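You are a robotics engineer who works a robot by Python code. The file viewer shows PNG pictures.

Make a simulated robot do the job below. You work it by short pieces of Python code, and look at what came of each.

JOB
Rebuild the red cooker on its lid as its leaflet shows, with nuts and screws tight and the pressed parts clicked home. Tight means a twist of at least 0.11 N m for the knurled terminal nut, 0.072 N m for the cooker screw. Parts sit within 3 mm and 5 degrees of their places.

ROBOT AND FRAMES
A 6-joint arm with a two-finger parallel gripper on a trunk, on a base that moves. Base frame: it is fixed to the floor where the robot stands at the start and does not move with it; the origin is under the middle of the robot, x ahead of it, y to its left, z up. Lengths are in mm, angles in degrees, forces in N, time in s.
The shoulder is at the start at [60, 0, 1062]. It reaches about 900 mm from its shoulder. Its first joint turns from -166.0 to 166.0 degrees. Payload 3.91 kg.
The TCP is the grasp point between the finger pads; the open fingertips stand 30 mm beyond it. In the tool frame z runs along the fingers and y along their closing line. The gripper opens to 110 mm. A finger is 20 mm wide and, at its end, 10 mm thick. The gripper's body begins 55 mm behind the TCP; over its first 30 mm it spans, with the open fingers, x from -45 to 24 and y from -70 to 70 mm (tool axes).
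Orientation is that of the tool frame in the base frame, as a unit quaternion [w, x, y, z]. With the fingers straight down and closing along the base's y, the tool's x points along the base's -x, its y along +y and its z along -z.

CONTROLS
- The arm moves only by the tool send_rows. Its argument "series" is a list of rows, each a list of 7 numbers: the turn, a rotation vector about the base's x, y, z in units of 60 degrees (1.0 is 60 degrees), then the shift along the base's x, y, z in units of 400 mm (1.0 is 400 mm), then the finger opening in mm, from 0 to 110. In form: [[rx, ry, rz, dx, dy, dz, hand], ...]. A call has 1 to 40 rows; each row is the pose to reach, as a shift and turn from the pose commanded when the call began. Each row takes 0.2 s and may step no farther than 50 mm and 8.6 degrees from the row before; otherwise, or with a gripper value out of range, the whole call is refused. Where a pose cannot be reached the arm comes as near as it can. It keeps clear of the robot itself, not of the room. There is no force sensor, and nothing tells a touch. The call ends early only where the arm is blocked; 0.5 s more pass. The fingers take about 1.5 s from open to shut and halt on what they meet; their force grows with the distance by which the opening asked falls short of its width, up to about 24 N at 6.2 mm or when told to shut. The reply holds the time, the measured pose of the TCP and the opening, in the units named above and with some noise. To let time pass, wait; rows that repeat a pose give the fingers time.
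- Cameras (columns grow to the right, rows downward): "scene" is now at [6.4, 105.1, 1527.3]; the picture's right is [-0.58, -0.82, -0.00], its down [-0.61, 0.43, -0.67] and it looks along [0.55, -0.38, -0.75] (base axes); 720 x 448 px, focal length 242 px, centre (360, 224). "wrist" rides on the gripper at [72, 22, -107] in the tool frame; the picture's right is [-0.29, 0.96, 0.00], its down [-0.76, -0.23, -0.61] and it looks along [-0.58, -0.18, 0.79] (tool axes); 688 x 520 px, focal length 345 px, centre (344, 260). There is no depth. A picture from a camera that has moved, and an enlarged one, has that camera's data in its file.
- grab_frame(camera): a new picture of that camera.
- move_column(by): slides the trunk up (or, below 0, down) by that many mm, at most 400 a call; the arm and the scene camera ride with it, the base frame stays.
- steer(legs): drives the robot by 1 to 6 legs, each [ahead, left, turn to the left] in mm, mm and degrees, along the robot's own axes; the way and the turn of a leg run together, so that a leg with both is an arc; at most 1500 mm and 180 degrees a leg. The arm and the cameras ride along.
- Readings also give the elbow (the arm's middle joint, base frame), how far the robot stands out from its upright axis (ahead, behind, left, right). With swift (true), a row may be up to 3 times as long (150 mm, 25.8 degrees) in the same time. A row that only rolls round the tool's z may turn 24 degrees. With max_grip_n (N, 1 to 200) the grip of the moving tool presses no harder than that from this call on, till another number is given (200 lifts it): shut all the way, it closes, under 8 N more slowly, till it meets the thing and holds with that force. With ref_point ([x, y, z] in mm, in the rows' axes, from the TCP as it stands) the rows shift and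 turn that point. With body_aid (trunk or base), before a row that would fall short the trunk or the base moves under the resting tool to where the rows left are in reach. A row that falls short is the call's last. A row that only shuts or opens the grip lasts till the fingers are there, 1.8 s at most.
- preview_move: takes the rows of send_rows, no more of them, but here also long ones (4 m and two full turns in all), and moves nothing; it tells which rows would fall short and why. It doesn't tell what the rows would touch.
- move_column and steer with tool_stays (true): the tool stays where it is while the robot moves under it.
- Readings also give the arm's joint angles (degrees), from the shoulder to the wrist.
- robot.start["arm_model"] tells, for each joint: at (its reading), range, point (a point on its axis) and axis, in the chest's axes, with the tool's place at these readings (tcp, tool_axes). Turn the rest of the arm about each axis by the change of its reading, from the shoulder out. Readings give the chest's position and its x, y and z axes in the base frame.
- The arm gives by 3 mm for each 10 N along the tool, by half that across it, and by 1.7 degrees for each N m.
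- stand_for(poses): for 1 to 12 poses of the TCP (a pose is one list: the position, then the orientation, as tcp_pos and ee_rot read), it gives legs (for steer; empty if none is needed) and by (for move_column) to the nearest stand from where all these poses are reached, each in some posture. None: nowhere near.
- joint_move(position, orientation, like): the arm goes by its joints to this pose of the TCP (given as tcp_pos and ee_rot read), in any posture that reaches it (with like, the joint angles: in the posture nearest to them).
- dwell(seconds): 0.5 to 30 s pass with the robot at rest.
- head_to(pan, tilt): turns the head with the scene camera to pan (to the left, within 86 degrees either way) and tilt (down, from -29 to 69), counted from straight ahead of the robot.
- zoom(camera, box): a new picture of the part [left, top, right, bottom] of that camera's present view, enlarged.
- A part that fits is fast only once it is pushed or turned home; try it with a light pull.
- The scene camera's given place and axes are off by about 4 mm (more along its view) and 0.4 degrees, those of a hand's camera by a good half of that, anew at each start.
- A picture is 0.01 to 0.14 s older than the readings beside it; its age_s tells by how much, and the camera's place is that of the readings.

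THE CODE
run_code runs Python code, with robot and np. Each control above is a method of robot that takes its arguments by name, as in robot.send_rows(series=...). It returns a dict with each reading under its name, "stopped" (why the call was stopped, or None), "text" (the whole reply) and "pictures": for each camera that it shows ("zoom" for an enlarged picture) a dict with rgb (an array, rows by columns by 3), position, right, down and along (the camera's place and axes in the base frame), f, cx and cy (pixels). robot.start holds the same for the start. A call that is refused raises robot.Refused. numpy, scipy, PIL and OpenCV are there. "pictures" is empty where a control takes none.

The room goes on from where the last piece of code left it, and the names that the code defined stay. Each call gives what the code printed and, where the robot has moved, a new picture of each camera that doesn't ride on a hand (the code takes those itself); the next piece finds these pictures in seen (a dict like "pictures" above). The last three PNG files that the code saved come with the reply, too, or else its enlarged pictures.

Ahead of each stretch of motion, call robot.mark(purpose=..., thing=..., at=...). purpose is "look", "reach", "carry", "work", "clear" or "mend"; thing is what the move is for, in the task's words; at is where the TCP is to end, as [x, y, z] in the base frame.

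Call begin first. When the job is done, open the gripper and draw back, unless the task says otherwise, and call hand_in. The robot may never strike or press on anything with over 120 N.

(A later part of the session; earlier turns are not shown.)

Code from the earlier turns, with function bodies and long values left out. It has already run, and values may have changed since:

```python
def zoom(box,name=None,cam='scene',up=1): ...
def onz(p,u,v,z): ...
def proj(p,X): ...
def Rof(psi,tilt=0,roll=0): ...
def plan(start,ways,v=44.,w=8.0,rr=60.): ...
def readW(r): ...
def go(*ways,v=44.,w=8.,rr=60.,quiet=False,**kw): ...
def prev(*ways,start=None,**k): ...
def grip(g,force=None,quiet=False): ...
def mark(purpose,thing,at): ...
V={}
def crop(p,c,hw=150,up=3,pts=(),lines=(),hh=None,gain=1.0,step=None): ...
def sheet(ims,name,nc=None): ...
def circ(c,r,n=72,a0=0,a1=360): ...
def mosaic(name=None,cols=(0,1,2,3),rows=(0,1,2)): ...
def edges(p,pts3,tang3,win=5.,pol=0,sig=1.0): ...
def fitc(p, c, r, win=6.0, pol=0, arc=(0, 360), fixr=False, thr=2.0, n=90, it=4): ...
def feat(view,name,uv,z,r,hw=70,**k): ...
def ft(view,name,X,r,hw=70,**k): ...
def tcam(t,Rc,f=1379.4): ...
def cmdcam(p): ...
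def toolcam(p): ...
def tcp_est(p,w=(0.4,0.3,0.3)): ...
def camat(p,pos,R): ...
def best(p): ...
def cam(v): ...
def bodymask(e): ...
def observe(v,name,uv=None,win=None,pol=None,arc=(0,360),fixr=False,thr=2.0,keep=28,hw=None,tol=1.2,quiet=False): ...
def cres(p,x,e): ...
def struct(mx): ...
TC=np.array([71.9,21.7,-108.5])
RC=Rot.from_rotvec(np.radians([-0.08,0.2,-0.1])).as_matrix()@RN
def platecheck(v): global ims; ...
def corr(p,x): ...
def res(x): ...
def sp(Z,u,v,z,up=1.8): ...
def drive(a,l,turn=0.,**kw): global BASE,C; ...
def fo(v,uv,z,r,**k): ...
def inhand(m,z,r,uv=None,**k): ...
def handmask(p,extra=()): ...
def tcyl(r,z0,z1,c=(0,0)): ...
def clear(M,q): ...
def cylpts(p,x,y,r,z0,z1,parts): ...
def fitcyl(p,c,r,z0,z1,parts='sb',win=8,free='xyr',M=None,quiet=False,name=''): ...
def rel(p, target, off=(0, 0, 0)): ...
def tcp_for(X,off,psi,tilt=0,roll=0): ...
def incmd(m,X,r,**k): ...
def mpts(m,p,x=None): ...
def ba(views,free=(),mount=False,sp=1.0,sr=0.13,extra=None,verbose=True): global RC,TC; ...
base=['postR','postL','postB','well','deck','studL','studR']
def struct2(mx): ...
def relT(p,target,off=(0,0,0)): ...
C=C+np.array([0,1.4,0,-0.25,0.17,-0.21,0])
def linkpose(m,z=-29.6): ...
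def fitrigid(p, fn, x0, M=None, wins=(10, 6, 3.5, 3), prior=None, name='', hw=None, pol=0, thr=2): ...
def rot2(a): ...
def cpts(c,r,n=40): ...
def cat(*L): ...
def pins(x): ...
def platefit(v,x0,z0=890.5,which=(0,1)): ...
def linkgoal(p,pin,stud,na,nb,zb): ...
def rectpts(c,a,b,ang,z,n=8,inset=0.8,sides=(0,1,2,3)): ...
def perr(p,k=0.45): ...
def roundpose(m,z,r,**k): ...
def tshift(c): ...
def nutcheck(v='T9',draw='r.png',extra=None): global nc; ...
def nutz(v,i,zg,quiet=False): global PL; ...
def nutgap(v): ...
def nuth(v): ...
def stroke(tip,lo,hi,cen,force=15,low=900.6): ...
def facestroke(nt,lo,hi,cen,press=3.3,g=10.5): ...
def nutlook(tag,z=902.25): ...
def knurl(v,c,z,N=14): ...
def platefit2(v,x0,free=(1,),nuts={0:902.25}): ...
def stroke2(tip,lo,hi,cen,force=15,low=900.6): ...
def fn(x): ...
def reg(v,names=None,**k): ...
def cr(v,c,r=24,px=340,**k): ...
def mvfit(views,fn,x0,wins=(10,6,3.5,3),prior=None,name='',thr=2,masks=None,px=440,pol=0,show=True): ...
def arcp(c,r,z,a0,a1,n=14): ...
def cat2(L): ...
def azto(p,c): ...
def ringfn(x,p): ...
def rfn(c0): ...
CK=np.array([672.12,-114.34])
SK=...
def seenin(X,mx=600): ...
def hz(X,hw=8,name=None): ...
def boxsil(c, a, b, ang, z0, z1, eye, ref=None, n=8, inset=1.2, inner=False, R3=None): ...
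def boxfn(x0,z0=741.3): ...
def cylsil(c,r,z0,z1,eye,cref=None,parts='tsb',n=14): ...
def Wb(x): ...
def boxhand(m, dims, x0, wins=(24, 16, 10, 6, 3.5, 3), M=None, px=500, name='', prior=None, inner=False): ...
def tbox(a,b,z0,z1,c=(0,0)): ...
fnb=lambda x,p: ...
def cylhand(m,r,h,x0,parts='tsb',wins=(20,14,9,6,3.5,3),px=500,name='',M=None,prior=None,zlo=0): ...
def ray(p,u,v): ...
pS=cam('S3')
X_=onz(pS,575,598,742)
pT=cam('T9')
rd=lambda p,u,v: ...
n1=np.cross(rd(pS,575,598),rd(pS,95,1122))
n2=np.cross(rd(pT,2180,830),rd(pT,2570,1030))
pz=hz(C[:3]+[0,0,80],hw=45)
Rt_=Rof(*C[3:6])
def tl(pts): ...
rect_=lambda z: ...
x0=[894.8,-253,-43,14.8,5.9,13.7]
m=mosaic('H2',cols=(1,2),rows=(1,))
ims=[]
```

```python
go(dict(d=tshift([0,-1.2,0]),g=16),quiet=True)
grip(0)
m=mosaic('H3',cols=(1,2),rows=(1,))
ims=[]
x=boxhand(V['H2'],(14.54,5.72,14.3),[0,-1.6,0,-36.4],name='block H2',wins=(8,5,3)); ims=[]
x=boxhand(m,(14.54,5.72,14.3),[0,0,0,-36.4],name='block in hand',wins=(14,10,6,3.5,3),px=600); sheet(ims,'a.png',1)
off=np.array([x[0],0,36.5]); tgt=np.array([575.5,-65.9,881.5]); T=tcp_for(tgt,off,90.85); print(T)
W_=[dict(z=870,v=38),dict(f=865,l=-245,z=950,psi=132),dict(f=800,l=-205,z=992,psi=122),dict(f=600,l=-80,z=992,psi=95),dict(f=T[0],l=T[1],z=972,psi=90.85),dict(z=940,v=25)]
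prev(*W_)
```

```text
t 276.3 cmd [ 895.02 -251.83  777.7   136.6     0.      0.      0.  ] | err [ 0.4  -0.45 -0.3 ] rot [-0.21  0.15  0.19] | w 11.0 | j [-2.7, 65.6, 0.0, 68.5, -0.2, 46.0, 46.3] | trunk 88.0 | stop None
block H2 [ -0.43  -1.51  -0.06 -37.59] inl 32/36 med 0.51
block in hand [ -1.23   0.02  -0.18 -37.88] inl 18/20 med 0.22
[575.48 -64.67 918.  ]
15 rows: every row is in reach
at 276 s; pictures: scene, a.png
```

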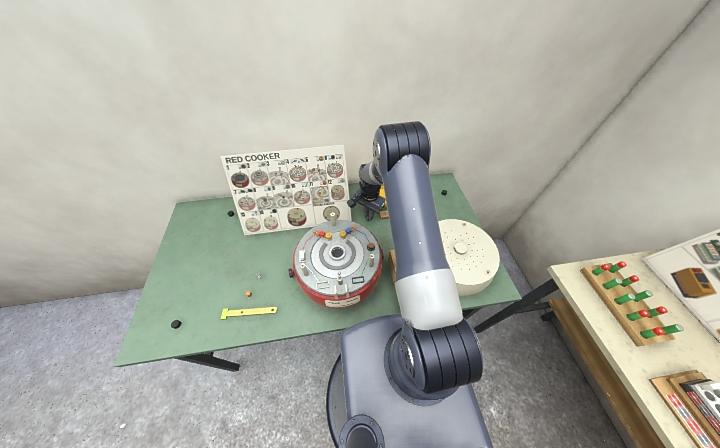

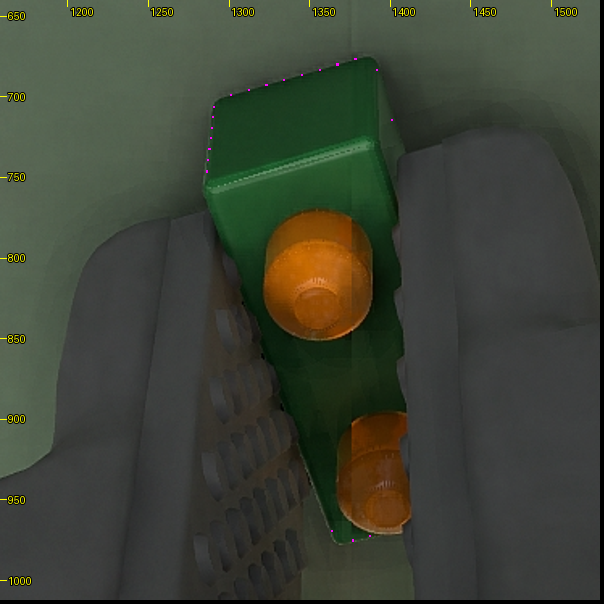

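```python
off=np.array([-0.8,0,37.0]); T=tcp_for(tgt,off,90.85); print(T)
mark('carry','terminal block',T)
W_=[dict(z=870,v=38),dict(f=865,l=-245,z=950,psi=132),dict(f=800,l=-205,z=992,psi=122),dict(f=600,l=-80,z=992,psi=95),dict(f=T[0],l=T[1],z=972,psi=90.85),dict(z=940,v=25)]
go(*W_)
m=mosaic('H4')
p=reg('H4',names=base+['pivot'],extra=[tbox(17,7,-38,-16)],draw='r.png')
print(p['tcp'],relT(p,tgt,off))
ims=[]
x=boxhand(m,(14.54,5.72,14.3),[-1,0,0,-37.4],name='block in hand',wins=(8,5,3.5,3),px=500)
x0=[575.5,-65.9,0.87,6.3,15.3,3.1,886.3,0.55,881.46]
ims.append(crop(p,np.array([575.5,-55,886.]),hw=130,up=500/260,lines=[(rectpts(x0[:2],x0[3]+x0[5],x0[4]+x0[5],0.85,886.3,n=30)[0],0),(rectpts(x0[:2],x0[3]+x0[5],x0[4]+x0[5],0.85,881.46,n=30)[0],0)]))
sheet(ims,'a.png',2)
```

```text
[575.49 -65.1  918.5 ]
t 280.3 cmd [575.49 -65.1  940.    90.85   0.     0.     0.  ] | err [-0.67  0.64 -0.3 ] rot [-0.35  0.08  0.32] | w 11.0 | j [-43.9, 20.9, 0.0, 116.4, -0.1, 42.8, 133.2] | trunk 88.0 | stop None
H4 tcp [574.77 -65.07 939.85] true-cmd [-0.72  0.03 -0.15] rot [-0.16 -0.02  0.49] sd [0.06 0.06 0.25] | postL 30/30 0.3 well 48/48 0.5 deck 19/19 0.5
[574.77 -65.07 939.85] [  0.7    0.07 -21.35]
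block in hand [ -1.09   0.08  -0.18 -37.49] inl 18/20 med 0.04
at 280 s; pictures: scene, r.png, a.png
```

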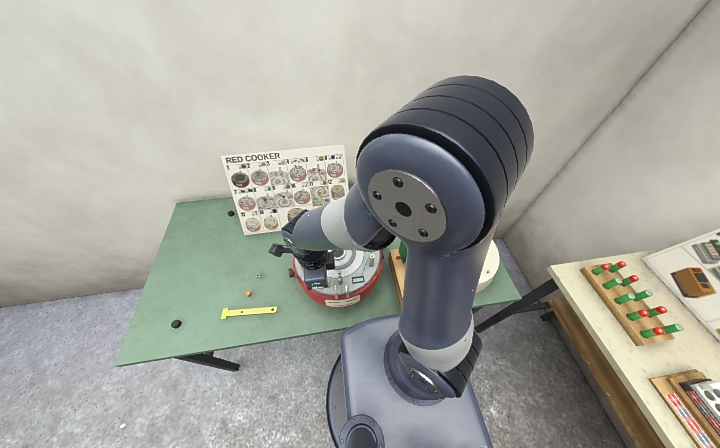

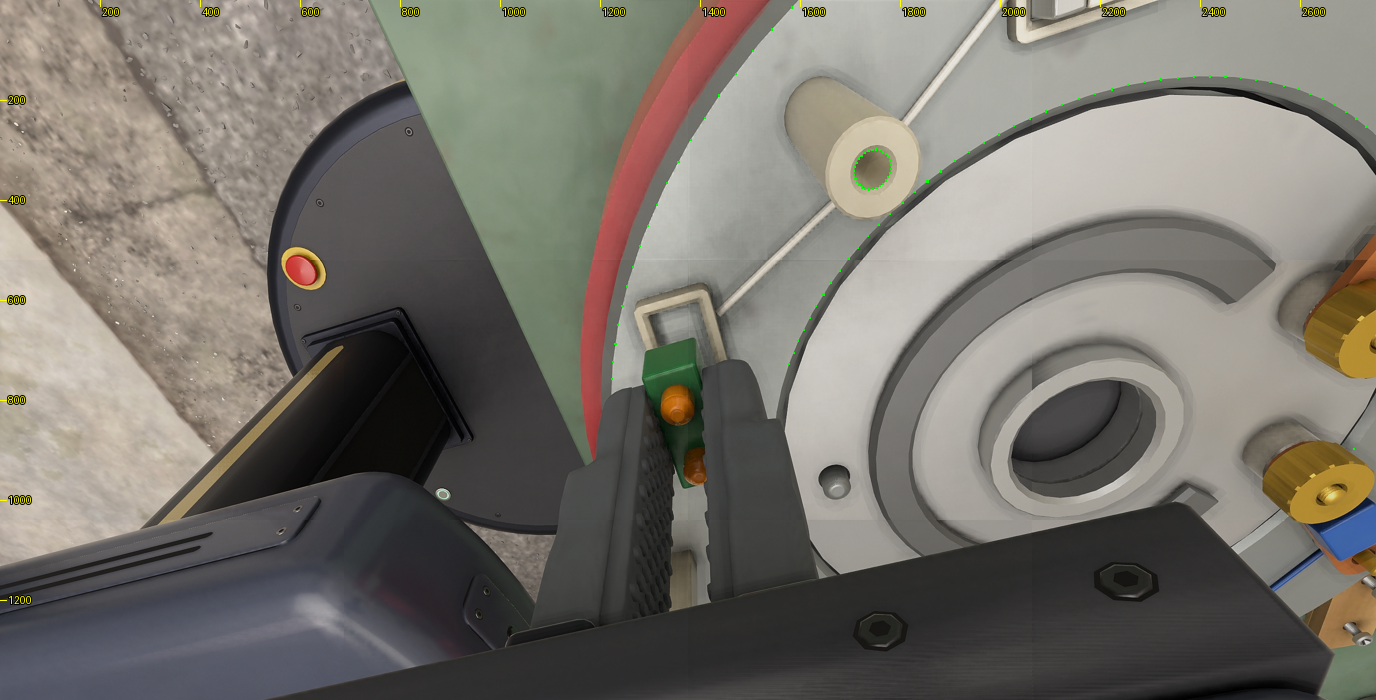

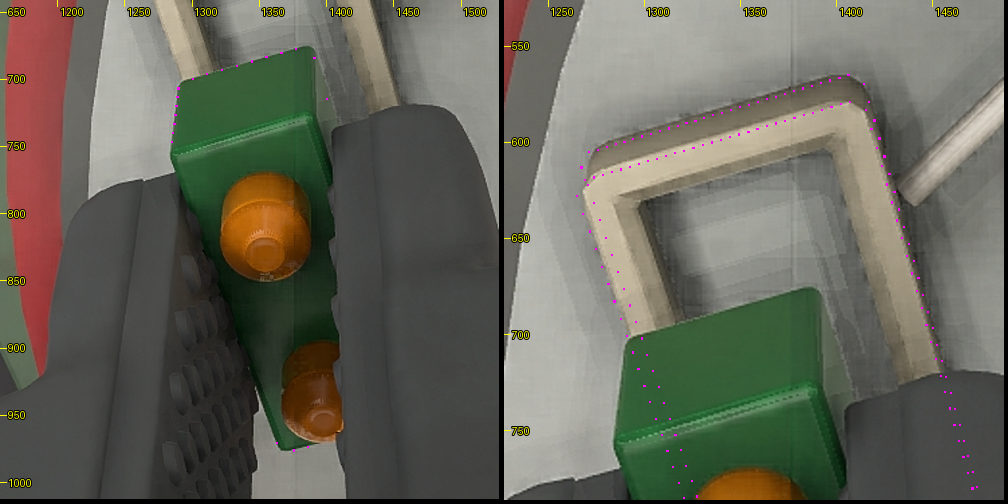

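```python
e=perr(p); print(e)
go(dict(f=T[0]-e[0],l=T[1]-e[1],z=926,psi=90.6,v=10),dict(z=920.6,v=3))
m=mosaic('H5')
p=reg('H5',extra=[tbox(17,7,-38,-16)],draw=None)
print(p['tcp'],relT(p,tgt,off))
ims=[]
ims.append(crop(p,np.array([575.5,-55,888.]),hw=130,up=2.8))
sheet(ims,'a.png',1)
```

```text
[-0.49  0.01  0.04]
t 281.8 cmd [575.98 -65.11 920.6   90.6    0.     0.     0.  ] | err [0.99 0.17 1.  ] rot [-0.2   0.12  0.16] | w 11.0 | j [-43.8, 24.0, 0.0, 117.2, -0.1, 39.0, 133.6] | trunk 88.0 | stop None
H5 tcp [575.83 -64.99 920.93] true-cmd [-0.15  0.12  0.33] rot [-0.15  0.02  0.27] sd [0.04 0.07 0.23] | postL 30/30 0.3 well 34/34 0.4 deck 17/17 0.5
[575.83 -64.99 920.93] [-0.33 -0.01 -2.44]
at 282 s; pictures: scene, a.png
```

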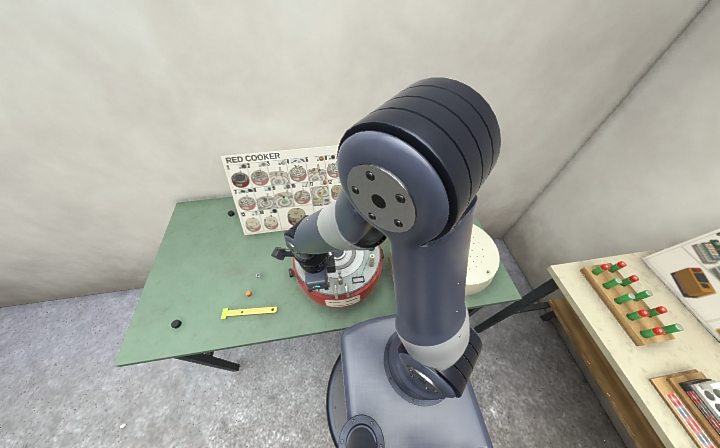

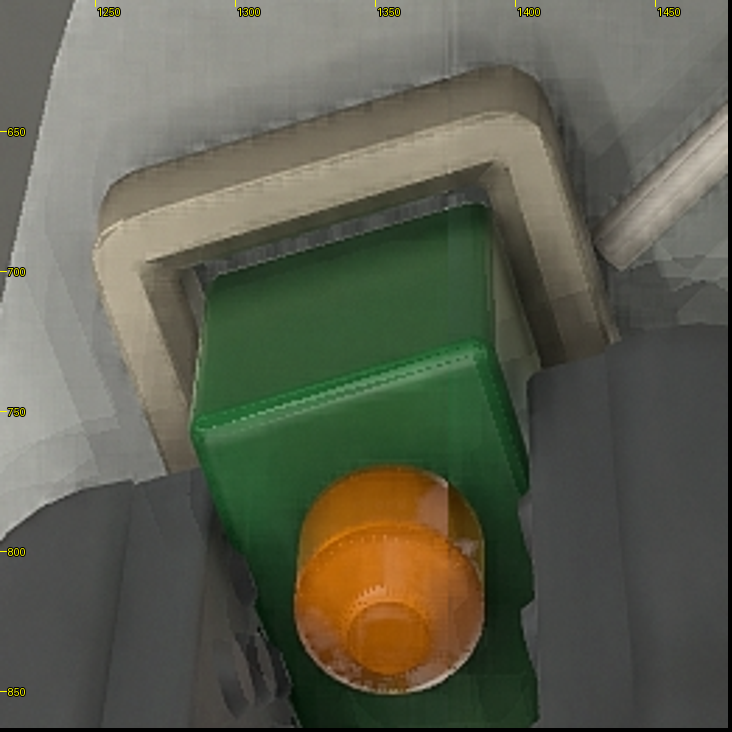

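```python
mark('work','terminal block',T)
go(dict(f=575.75,l=-64.75,z=912.3,v=2.5))
m=mosaic('H6')
p=reg('H6',extra=[tbox(17,7,-38,-16)],draw=None)
print(p['tcp'],relT(p,tgt,off))
ims.append(crop(p,np.array([575.5,-55,888.]),hw=130,up=2.8))
sheet(ims,'a.png',2)
```

```text
t 283.0 cmd [575.75 -64.75 912.3   90.6    0.     0.     0.  ] | err [0.63 0.3  6.4 ] rot [-0.14  0.22  0.16] | w 11.0 | j [-43.7, 24.7, 0.0, 117.1, 0.2, 38.5, 133.2] | trunk 88.0 | stop None
H6 tcp [575.65 -64.54 918.43] true-cmd [-0.1   0.21  6.13] rot [-0.06  0.13  0.22] sd [0.04 0.07 0.23] | postL 30/30 0.3 well 33/33 0.3 deck 17/17 0.5
[575.65 -64.54 918.43] [-0.08 -0.52  0.07]
at 283 s; pictures: scene, a.png
```

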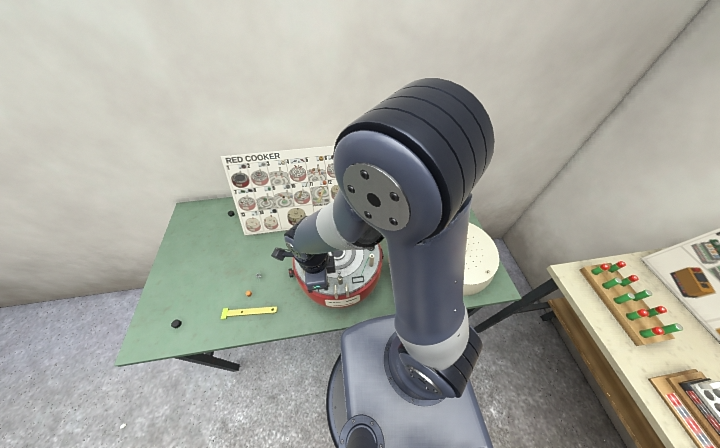

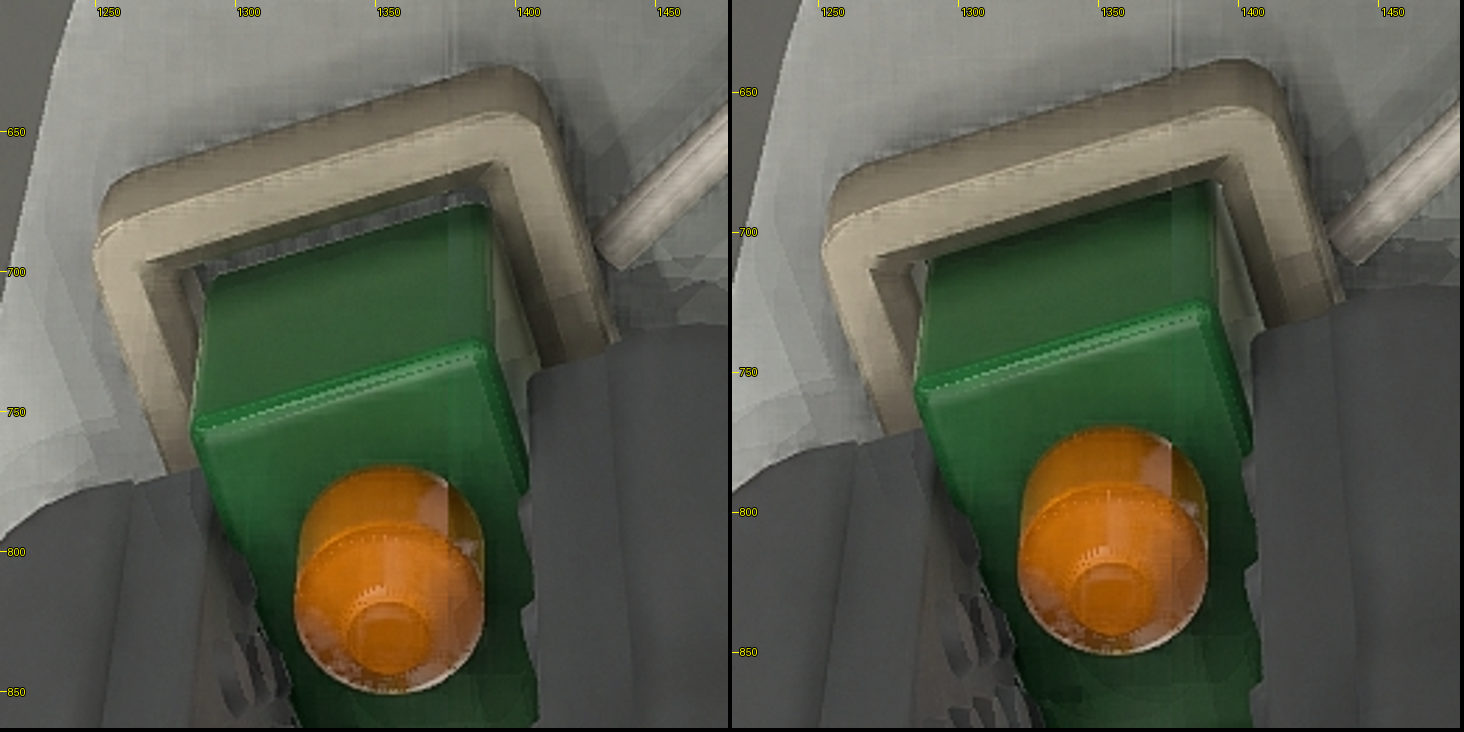

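```python
go(dict(z=920.3,v=5))
m=mosaic('H7')
p=reg('H7',extra=[tbox(17,7,-38,-16)],draw=None)
ims=ims[1:]
ims.append(crop(p,np.array([575.5,-55,888.]),hw=130,up=2.8))
# switch, from the earlier view over the fuse holder
x0=[689.5,56.5,9.2,13.8,5.1,15.6]; xsw=mvfit(['F4','F5'],boxfn(x0),x0,wins=(10,7,5,3.5,3),name='switch',px=728)
sheet(ims,'a.png',2)
```

```text
t 283.9 cmd [575.75 -64.75 920.3   90.6    0.     0.     0.  ] | err [ 0.59  0.39 -1.5 ] rot [-0.23  0.28  0.16] | w 11.0 | j [-43.8, 24.4, 0.0, 117.1, 0.1, 38.7, 133.3] | trunk 88.0 | stop None
H7 tcp [575.66 -64.55 918.58] true-cmd [-0.09  0.2  -1.72] rot [-0.11  0.2   0.25] sd [0.04 0.07 0.23] | postL 30/30 0.3 well 33/33 0.3 deck 17/17 0.5
switch [690.75  56.99   9.62  13.67   4.47  16.23] inl 76/85 med 0.09
at 284 s; pictures: scene, a.png
```

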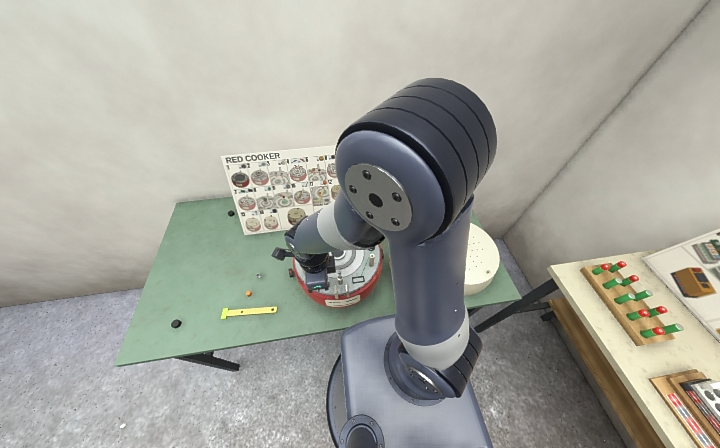

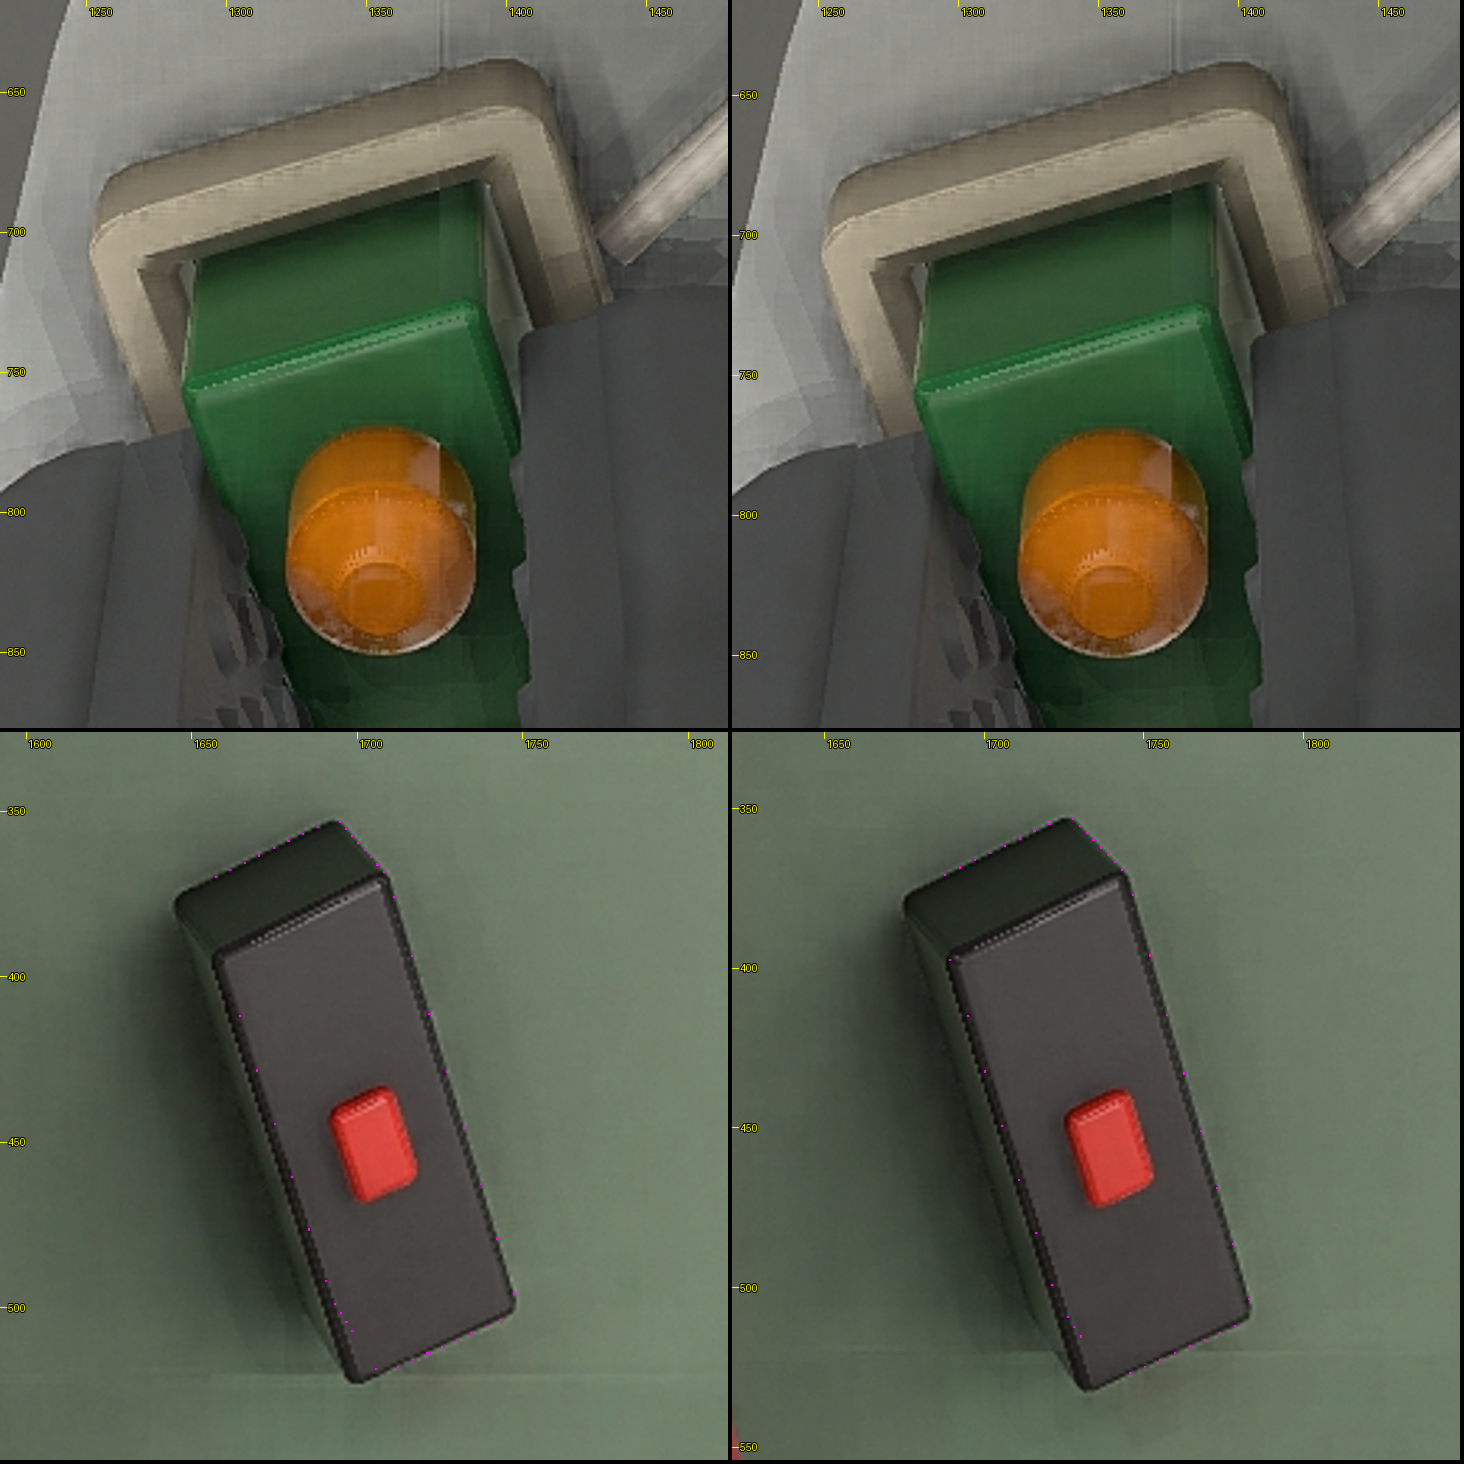

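```python
def redc(v,X,hw=60):
    p=cam(v); q=proj(p,np.array(X,float)); u,w=int(q[0]),int(q[1]); sub=p['rgb'][w-hw:w+hw,u-hw:u+hw].astype(float)
    msk=(sub[...,0]>2*sub[...,1])&(sub[...,0]>90); yy,xx=np.nonzero(msk); return p,xx.mean()+u-hw+0.5,yy.mean()+w-hw+0.5
obs=[redc(v,(690.5,56.5,758),40) for v in ['F4','F5','W2']]
for p,u,w in obs: print([np.round(onz(p,u,w,z),2) for z in (757.5,758.5)])
x0=[690.6,56.4,9.5,13.7,5.1,16]; ims=[]
xsw=mvfit(['F4','F5','F7'],boxfn(x0),x0,wins=(3.5,3),name='switch',px=330,show=False,prior=[1,1,1,1,.1,1],thr=1)
z=zoom((232,190,262,209),'a.png',up=1.6)
z=zoom((250,187,300,218),'b.png',up=2)
z=zoom((283,180,323,205),'c.png',up=2)
```

```text
[array([691.29,  56.35, 757.5 ]), array([690.98,  56.2 , 758.5 ])]
[array([691.36,  56.42, 757.5 ]), array([691.04,  56.24, 758.5 ])]
[array([689.69,  55.26, 757.5 ]), array([689.44,  56.37, 758.5 ])]
switch [690.85  56.68   9.51  13.65   4.79  16.33] inl 127/136 med 0.30
at 284 s; pictures: a.png, b.png, c.png
```

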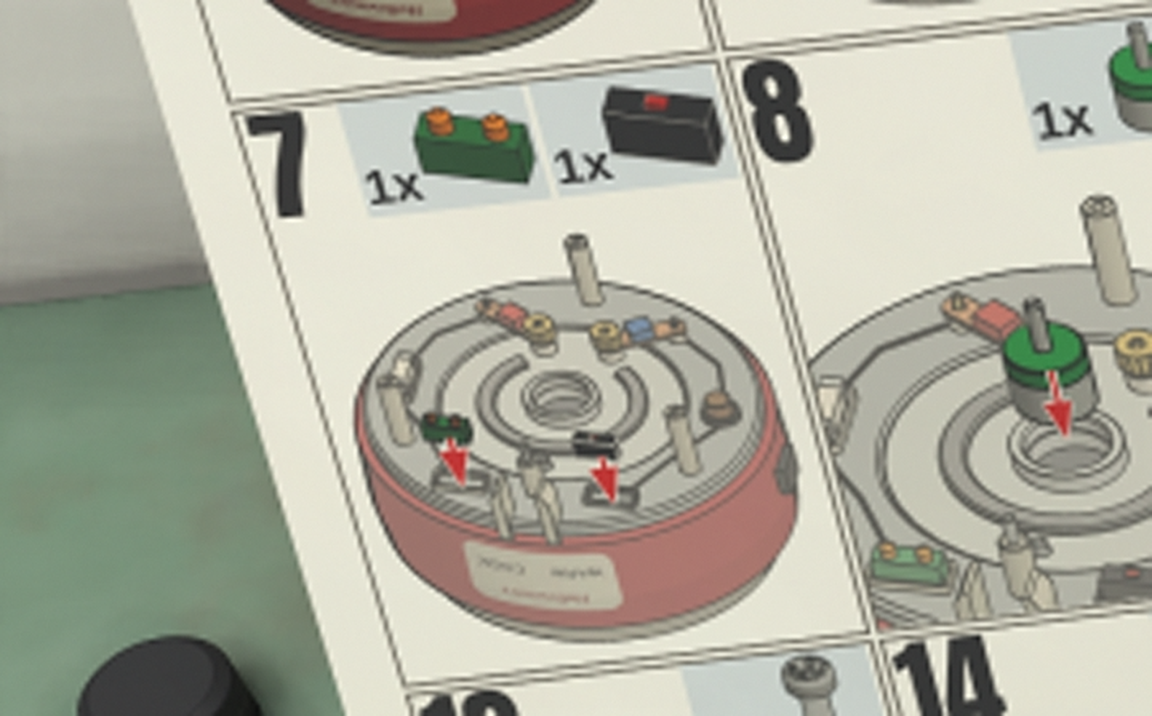

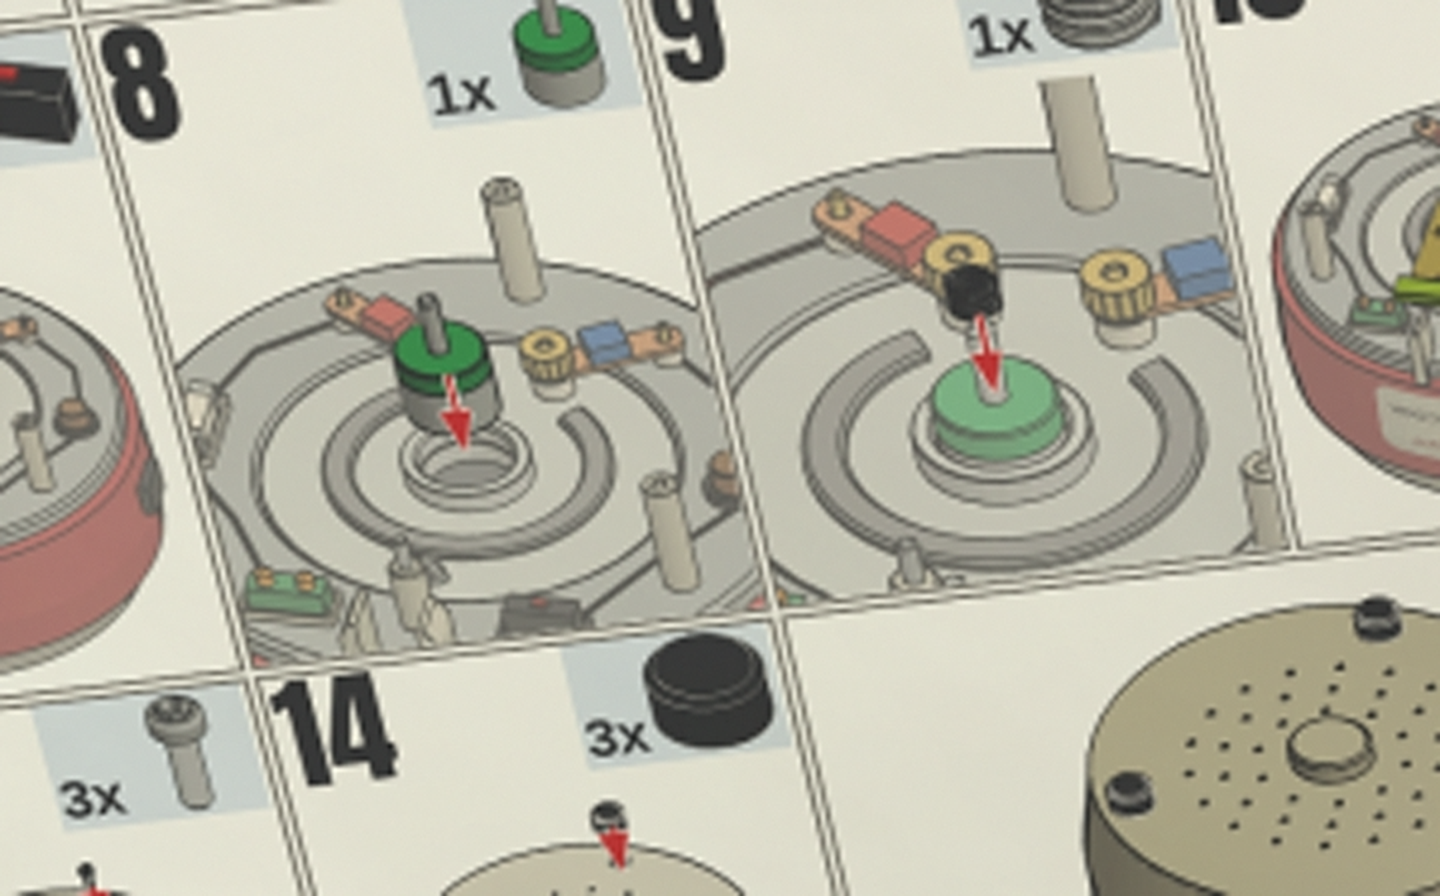

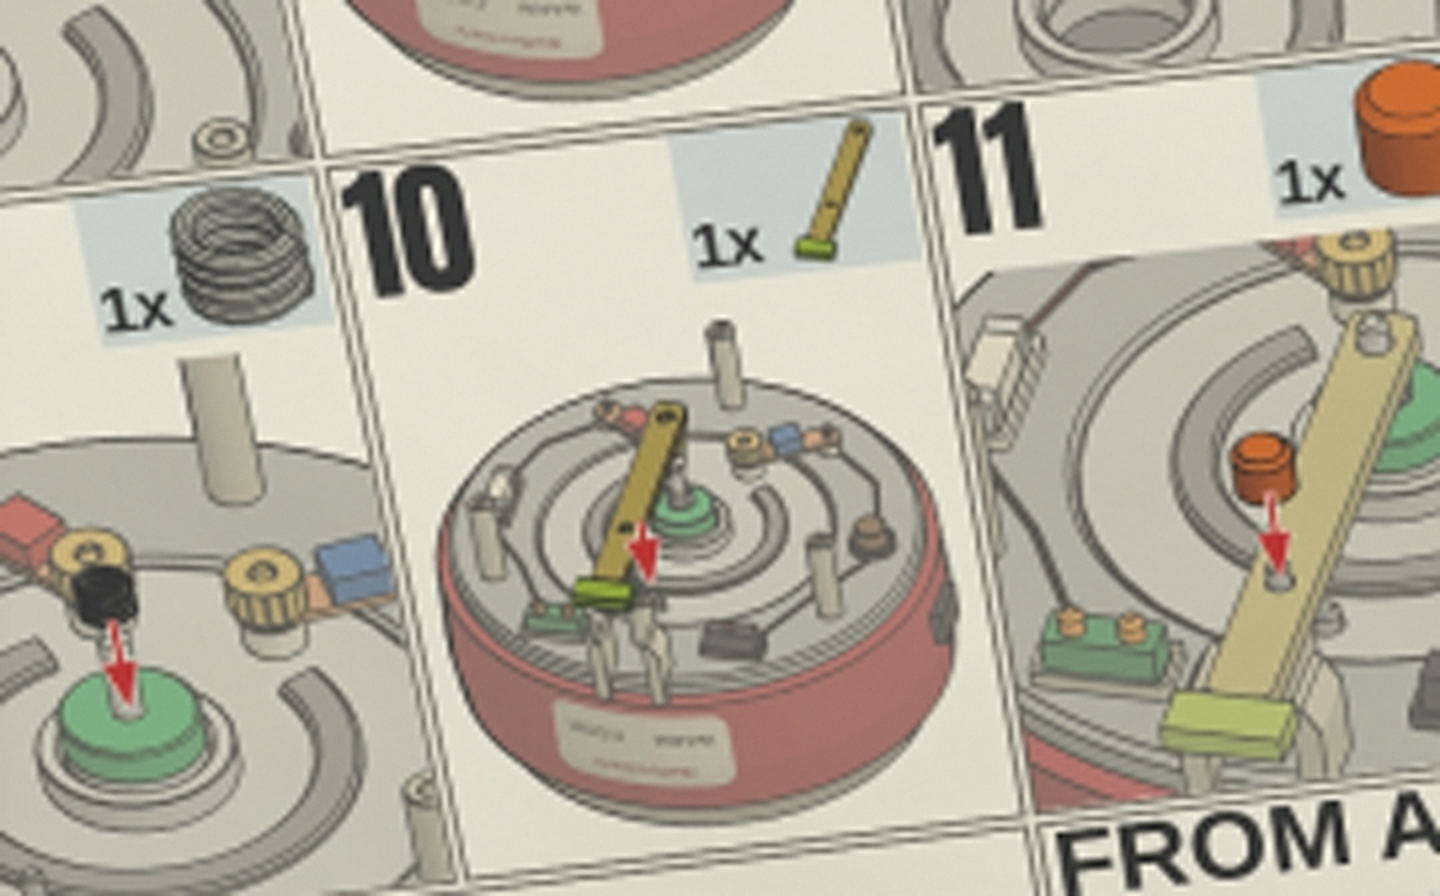

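```python
pz=hz([672,-114,830],hw=50)
ims=[crop(pz,np.array([672,-114,830.]),hw=300,hh=220,up=2.2,lines=[(circ(np.array([672.12,-114.34,z]),r,120),0) for z,r in [(881.4,128),(860,140),(800,140),(745,140)]])]
sheet(ims,'a.png',1)
q=toolcam(V['H7']); g_=12.3/2
def edge3(a,b,n=12): return np.linspace(a,b,n)
Ls=[]
for s in (1,-1):
    for (t,z0,z1) in [(10,-30,-8),(16,-8,55)]:
        for xx in (10,):
            Ls+= [(edge3([xx,s*(g_+t),z0],[xx,s*(g_+t),z1]),0),(edge3([xx,s*g_,z0],[xx,s*g_,z1]),0)]
ims=[crop(q,np.array([0,0,0.]),hw=420,up=1.1,lines=Ls)]
sheet(ims,'b.png',1)
```

```text
at 284 s; pictures: a.png, b.png
```

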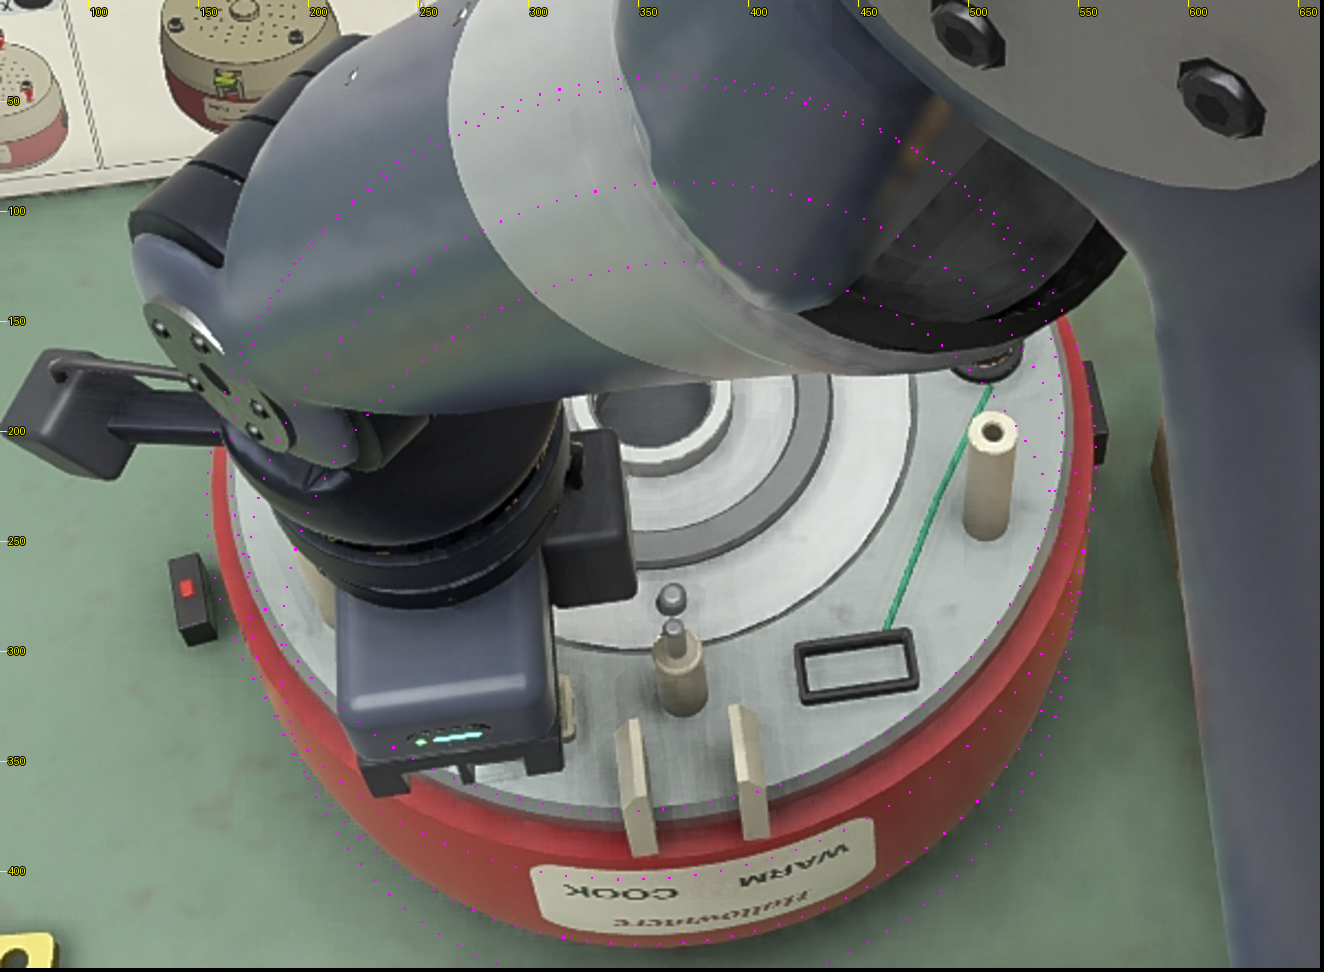

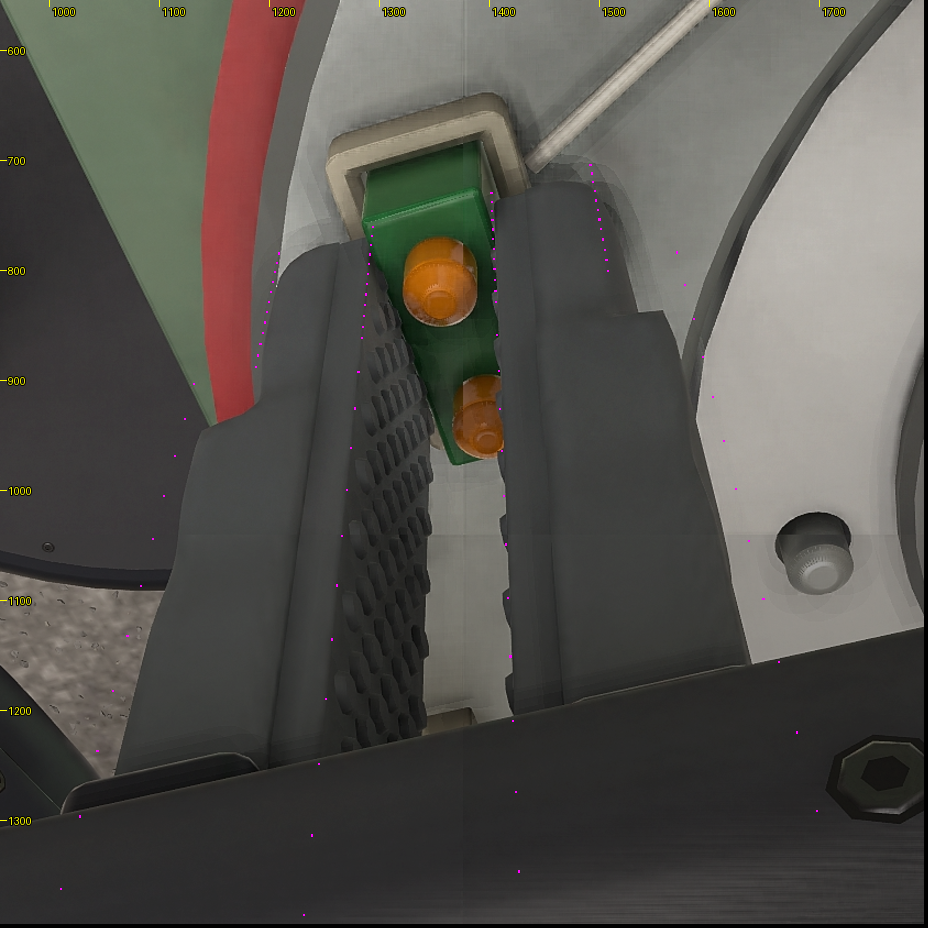

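```python
def bpts(x0,x1,y0,y1,z0,z1,s=4):
    ax=[np.linspace(a,b,max(2,int(abs(b-a)/s)+1)) for a,b in ((x0,x1),(y0,y1),(z0,z1))]
    G=np.array(np.meshgrid(*ax,indexing='ij')); k=np.zeros(G.shape[1:],bool)
    k[0]=k[-1]=True; k[:,0]=k[:,-1]=True; k[:,:,0]=k[:,:,-1]=True
    return G[:,k].T
def hand_pts(g):
    h=g/2; D={}
    D['finger']=np.vstack([bpts(-10,10,s*h,s*(h+11),0,30,2) for s in (1,-1)]+[bpts(-10.5,10.5,s*h,s*(h+15.5),-55,0,3) for s in (1,-1)])
    D['body']=np.vstack([bpts(-24,24,-max(57,h+16),max(57,h+16),-102,-55),bpts(-45,-24,-24,24,-102,-55)])
    a=np.linspace(0,2*np.pi,48); D['wrist']=np.array([[48*np.cos(t),48*np.sin(t),z] for t in a for z in np.arange(-260,-100,8)])
    D['cam']=(bpts(-17,17,-17,17,-30,4)@RC.T)+TC
    return D
def dcyl(P,c,r,z0,z1):
    dr=np.hypot(P[:,0]-c[0],P[:,1]-c[1])-r; dz=np.maximum(z0-P[:,2],P[:,2]-z1)
    return np.where((dr>0)&(dz>0),np.hypot(dr,dz),np.maximum(dr,dz))
def dbox(P,c,a,b,ang,z0,z1):
    q=(P[:,:2]-np.array(c[:2]))@rot2(ang); d=np.c_[np.abs(q[:,0])-a,np.abs(q[:,1])-b,np.maximum(z0-P[:,2],P[:,2]-z1)]
    return np.linalg.norm(np.maximum(d,0),axis=1)+np.minimum(d.max(1),0)
def ck(x,y): return CK+rot2(0.87)@np.array([x,y],float)
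ENV={'table':lambda P:P[:,2]-741.3,'cooker':lambda P:dcyl(P,CK,140,741,881.5),
 'postR':lambda P:dcyl(P,(618.68,-210.32),7,881,937),'postL':lambda P:dcyl(P,(615.76,-20.06),7,881,937),'postB':lambda P:dcyl(P,(781.96,-112.7),7,881,937),
 'pivot':lambda P:dcyl(P,(576.16,-115.79),8,881,928),'finR':lambda P:dbox(P,ck(-126,-14.5),13,3,0.87,881,926),'finL':lambda P:dbox(P,ck(-126,14.5),13,3,0.87,881,926),
 'blkholder':lambda P:dbox(P,SK['blk'],9,17.5,0.87,881,885.6),'driver':lambda P:dcyl(P,(649.5,-327.5),30,800,966),'hand':lambda P:dcyl(P,(579,-342),16,800,917)}
def clr(c,extra={},show=True,skip=()):
    R=Rof(*c[3:6]); out={}
    for n,P in hand_pts(c[6]).items():
        Q=np.array(c[:3])+P@R.T
        for e,fn in {**ENV,**extra}.items():
            if e in skip: continue
            d=fn(Q).min()
            if d<35: out[n+'-'+e]=round(float(d),1)
    if show: print(np.round(c,1),out)
    return out
sw=np.array([690.8,56.5])
for t in (-15,-20,-24):
    tipz=741.3+5.5+10*np.sin(np.radians(-t))
    Tp=tcp_for([sw[0],sw[1],tipz],[0,0,30],99.5,t); clr([*Tp,99.5,t,0,40])
    for ps in (180.85,0.85):
        Tq=tcp_for([*SK['blk'],tipz+140.2],[0,0,30],ps,t); clr([*Tq,ps,t,0,36]); 
        print(robot.preview_move.__name__ if False else '',end='')
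```

```text
[689.5  64.2 778.4  99.5 -15.    0.   40. ] {'finger-table': 5.5, 'finger-cooker': 16.5, 'body-cooker': 5.7, 'wrist-cooker': 24.1}
[ 569.2 -165.8  918.6  180.8  -15.     0.    36. ] {'finger-cooker': 5.5, 'finger-postR': 28.3, 'finger-pivot': 8.4, 'finger-finR': -1.1, 'finger-finL': 27.9, 'finger-blkholder': 1.6}
[ 584.8 -165.5  918.6    0.8  -15.     0.    36. ] {'finger-cooker': 5.5, 'finger-postR': 13.7, 'finger-pivot': 8.4, 'finger-finR': 8.2, 'finger-finL': 31.5, 'finger-blkholder': 1.6, 'body-postR': 28.5}
[689.1  66.6 778.4  99.5 -20.    0.   40. ] {'finger-table': 5.5, 'finger-cooker': 16.8, 'body-cooker': 13.9}
[ 566.7 -165.8  918.6  180.8  -20.     0.    36. ] {'finger-cooker': 5.5, 'finger-postR': 28.6, 'finger-pivot': 8.4, 'finger-finR': -1.1, 'finger-finL': 27.9, 'finger-blkholder': 1.5}
[ 587.3 -165.5  918.6    0.8  -20.     0.    36. ] {'finger-cooker': 5.5, 'finger-postR': 10.2, 'finger-pivot': 8.4, 'finger-finR': 8.4, 'finger-finL': 32.9, 'finger-blkholder': 1.5, 'body-postR': 25.3}
[688.8  68.5 778.3  99.5 -24.    0.   40. ] {'finger-table': 5.5, 'finger-cooker': 17.1, 'body-cooker': 20.5}
[ 564.8 -165.8  918.5  180.8  -24.     0.    36. ] {'finger-cooker': 5.5, 'finger-postR': 28.8, 'finger-pivot': 8.6, 'finger-finR': -1.1, 'finger-finL': 27.9, 'finger-blkholder': 1.5}
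[ 589.2 -165.5  918.5    0.8  -24.     0.    36. ] {'finger-cooker': 5.5, 'finger-postR': 7.6, 'finger-pivot': 8.6, 'finger-finR': 8.7, 'finger-finL': 33.3, 'finger-blkholder': 1.5, 'body-postR': 23.5}
at 284 s; pictures: none, as the robot has not moved
```

```python
ENV['fuse']=lambda P:dbox(P,SK['fuse'],20,8.5,0.87,881,895)
for t in (20,24,28):
    tipz=741.3+5.5+10*np.sin(np.radians(abs(t)))
    Tp=tcp_for([sw[0],sw[1],tipz],[0,0,30],279.5,t); clr([*Tp,279.5,t,0,40])
    Tq=tcp_for([*SK['blk'],tipz+140.2],[0,0,30],180.85,t); clr([*Tq,180.85,t,0,36])
# the fins, from the stored views
ims=[]
cr('A',(548,-116,905),r=35,px=500); cr('B',(548,-116,905),r=35,px=500); cr(pz,(548,-116,905),r=35,px=500)
sheet(ims,'a.png',3)
```

```text
[689.1  66.6 778.4 279.5  20.    0.   40. ] {'finger-table': 5.5, 'finger-cooker': 16.8, 'body-cooker': 31.9, 'cam-cooker': 12.9, 'cam-fuse': 17.1}
[ 587.3 -165.5  918.6  180.8   20.     0.    36. ] {'finger-cooker': 5.5, 'finger-postR': 10.2, 'finger-pivot': 8.4, 'finger-finR': 8.4, 'finger-finL': 32.9, 'finger-blkholder': 1.5, 'body-postR': 25.3}
[688.8  68.5 778.3 279.5  24.    0.   40. ] {'finger-table': 5.5, 'finger-cooker': 17.1, 'cam-cooker': 16.3, 'cam-fuse': 27.8}
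[ 589.2 -165.5  918.5  180.8   24.     0.    36. ] {'finger-cooker': 5.5, 'finger-postR': 7.6, 'finger-pivot': 8.6, 'finger-finR': 8.7, 'finger-finL': 33.3, 'finger-blkholder': 1.5, 'body-postR': 23.5}
[688.5  70.4 778.  279.5  28.    0.   40. ] {'finger-table': 5.5, 'finger-cooker': 17.4, 'cam-cooker': 23.0}
[ 591.1 -165.4  918.2  180.8   28.     0.    36. ] {'finger-cooker': 5.5, 'finger-postR': 5.7, 'finger-pivot': 9.1, 'finger-finR': 8.9, 'finger-finL': 33.4, 'finger-blkholder': 1.5, 'body-postR': 22.5}
at 284 s; pictures: a.png
```

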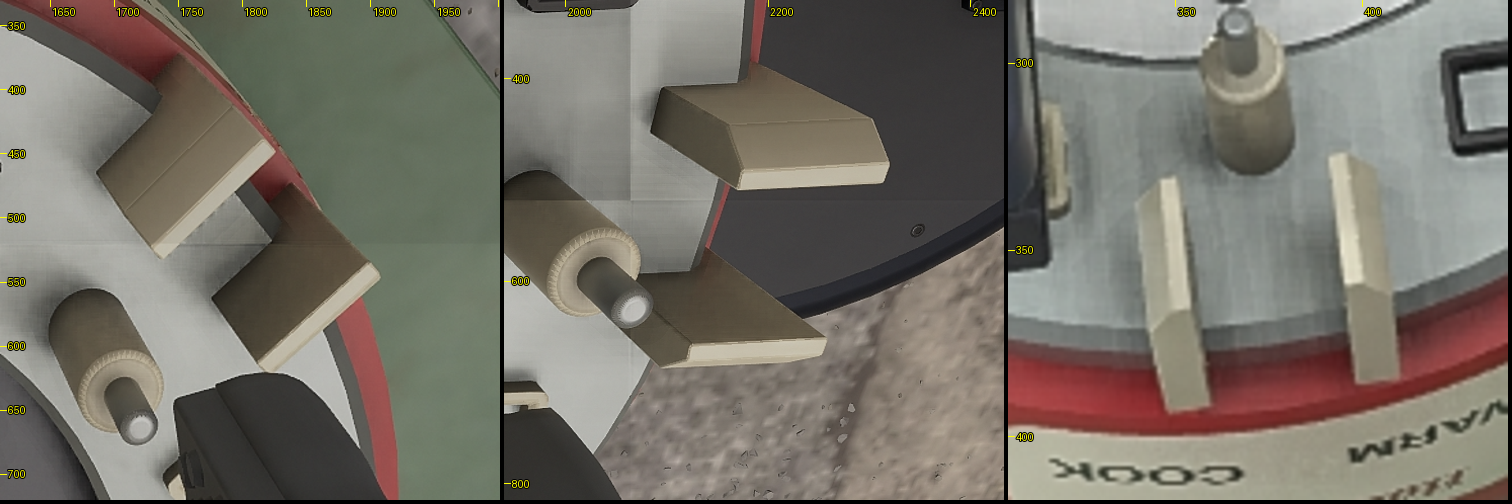

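```python
pA,pB=cam('A'),cam('B')
def tri2(*obs):
    A_=np.zeros((3,3)); b_=np.zeros(3)
    for p,u,v in obs:
        o,d=ray(p,u,v); Pm=np.eye(3)-np.outer(d,d); A_+=Pm; b_+=Pm@o
    X=np.linalg.solve(A_,b_); return X,[round(float(np.linalg.norm(proj(p,X)-[u,v])),1) for p,u,v in obs]
def inck(X): return np.r_[rot2(-0.87)@(X[:2]-CK),X[2]]
for a,b in zip([(1729,521),(1738,533),(1826,448),(1817,437),(1812,612),(1821,620),(1908,546),(1901,535)],[(2172,491),(2170,510),(2316,503),(2320,484),(2123,664),(2121,680),(2254,672),(2257,655)]):
    X,r=tri2((pA,*a),(pB,*b)); print(np.round(inck(X),1),r)
for a,b in [((1686,466),(2095,409)),((1709,500),(2163,446)),((1792,413),(2304,441))]:
    X,r=tri2((pA,*a),(pB,*b)); print(np.round(inck(X),1),r)
```

```text
[-114.2  -14.6  911.9] [1.0, 1.0]
[-114.   -12.1  913.4] [0.4, 0.2]
[-135.7  -12.3  913.6] [0.9, 0.8]
[-135.8  -14.9  912.9] [1.0, 1.1]
[-114.2   12.5  912.6] [0.9, 0.9]
[-114.4   15.1  913. ] [1.0, 0.9]
[-135.5   14.9  913.8] [0.9, 1.5]
[-135.8   12.5  912.5] [1.1, 1.8]
[-113.8  -19.3  881.9] [0.1, 0.3]
[-113.8  -19.4  906.8] [1.3, 2.2]
[-135.4  -19.5  906.1] [1.3, 1.5]
at 284 s; pictures: none, as the robot has not moved
```

```python
ENV['finR']=lambda P:dbox(P,ck(-125,-14.7),11,4.8,0.87,881,913.5); ENV['finL']=lambda P:dbox(P,ck(-125,14.7),11,4.8,0.87,881,913.5)
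ENV['leaflet']=lambda P:np.where((P[:,1]>-186)&(P[:,1]<246),((880+(P[:,2]-742)*0.58)-P[:,0])*0.865,np.hypot(np.maximum(0,((880+(P[:,2]-742)*0.58)-P[:,0])*0.865),np.maximum(-181-P[:,1],P[:,1]-241)))+np.maximum(0,P[:,2]-1005)*3
def pathclr(ways,start=None,extra={},skip=(),**k):
    path=plan(C if start is None else np.array(start,float),ways,**k); best={}
    for i,c in enumerate(path):
        for kk,d in clr(c,extra,False,skip).items():
            if kk not in best or d<best[kk][0]: best[kk]=(d,i)
    print(len(path),'rows',best); return path
t=24; tipz=741.3+5.5+10*np.sin(np.radians(t))
Tp=tcp_for([sw[0],sw[1],tipz],[0,0,30],279.5,t); Hp=Tp+Rof(279.5,t,0)@np.array([0,0,-42.]); print(Tp,Hp)
W_=[dict(z=950,v=30,g=22),dict(z=975,psi=105,g=26),dict(f=630,l=40,z=985,psi=180,tilt=4,g=36),dict(f=680,l=110,z=935,psi=255,tilt=18,g=42),dict(f=Hp[0],l=Hp[1]+8,z=865,psi=279.5,tilt=24),dict(p=Hp,v=30)]
st=C.copy(); st[2]=919; st[6]=20
pathclr(W_,start=st); prev(*W_)
```

```text
[688.79  68.53 778.27] [685.97  85.38 816.64]
28 rows {'finger-cooker': (17.0, 0), 'finger-postL': (9.9, 5), 'finger-pivot': (33.7, 1), 'finger-finL': (21.6, 0)}
28 rows: every row is in reach
at 284 s; pictures: scene
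```

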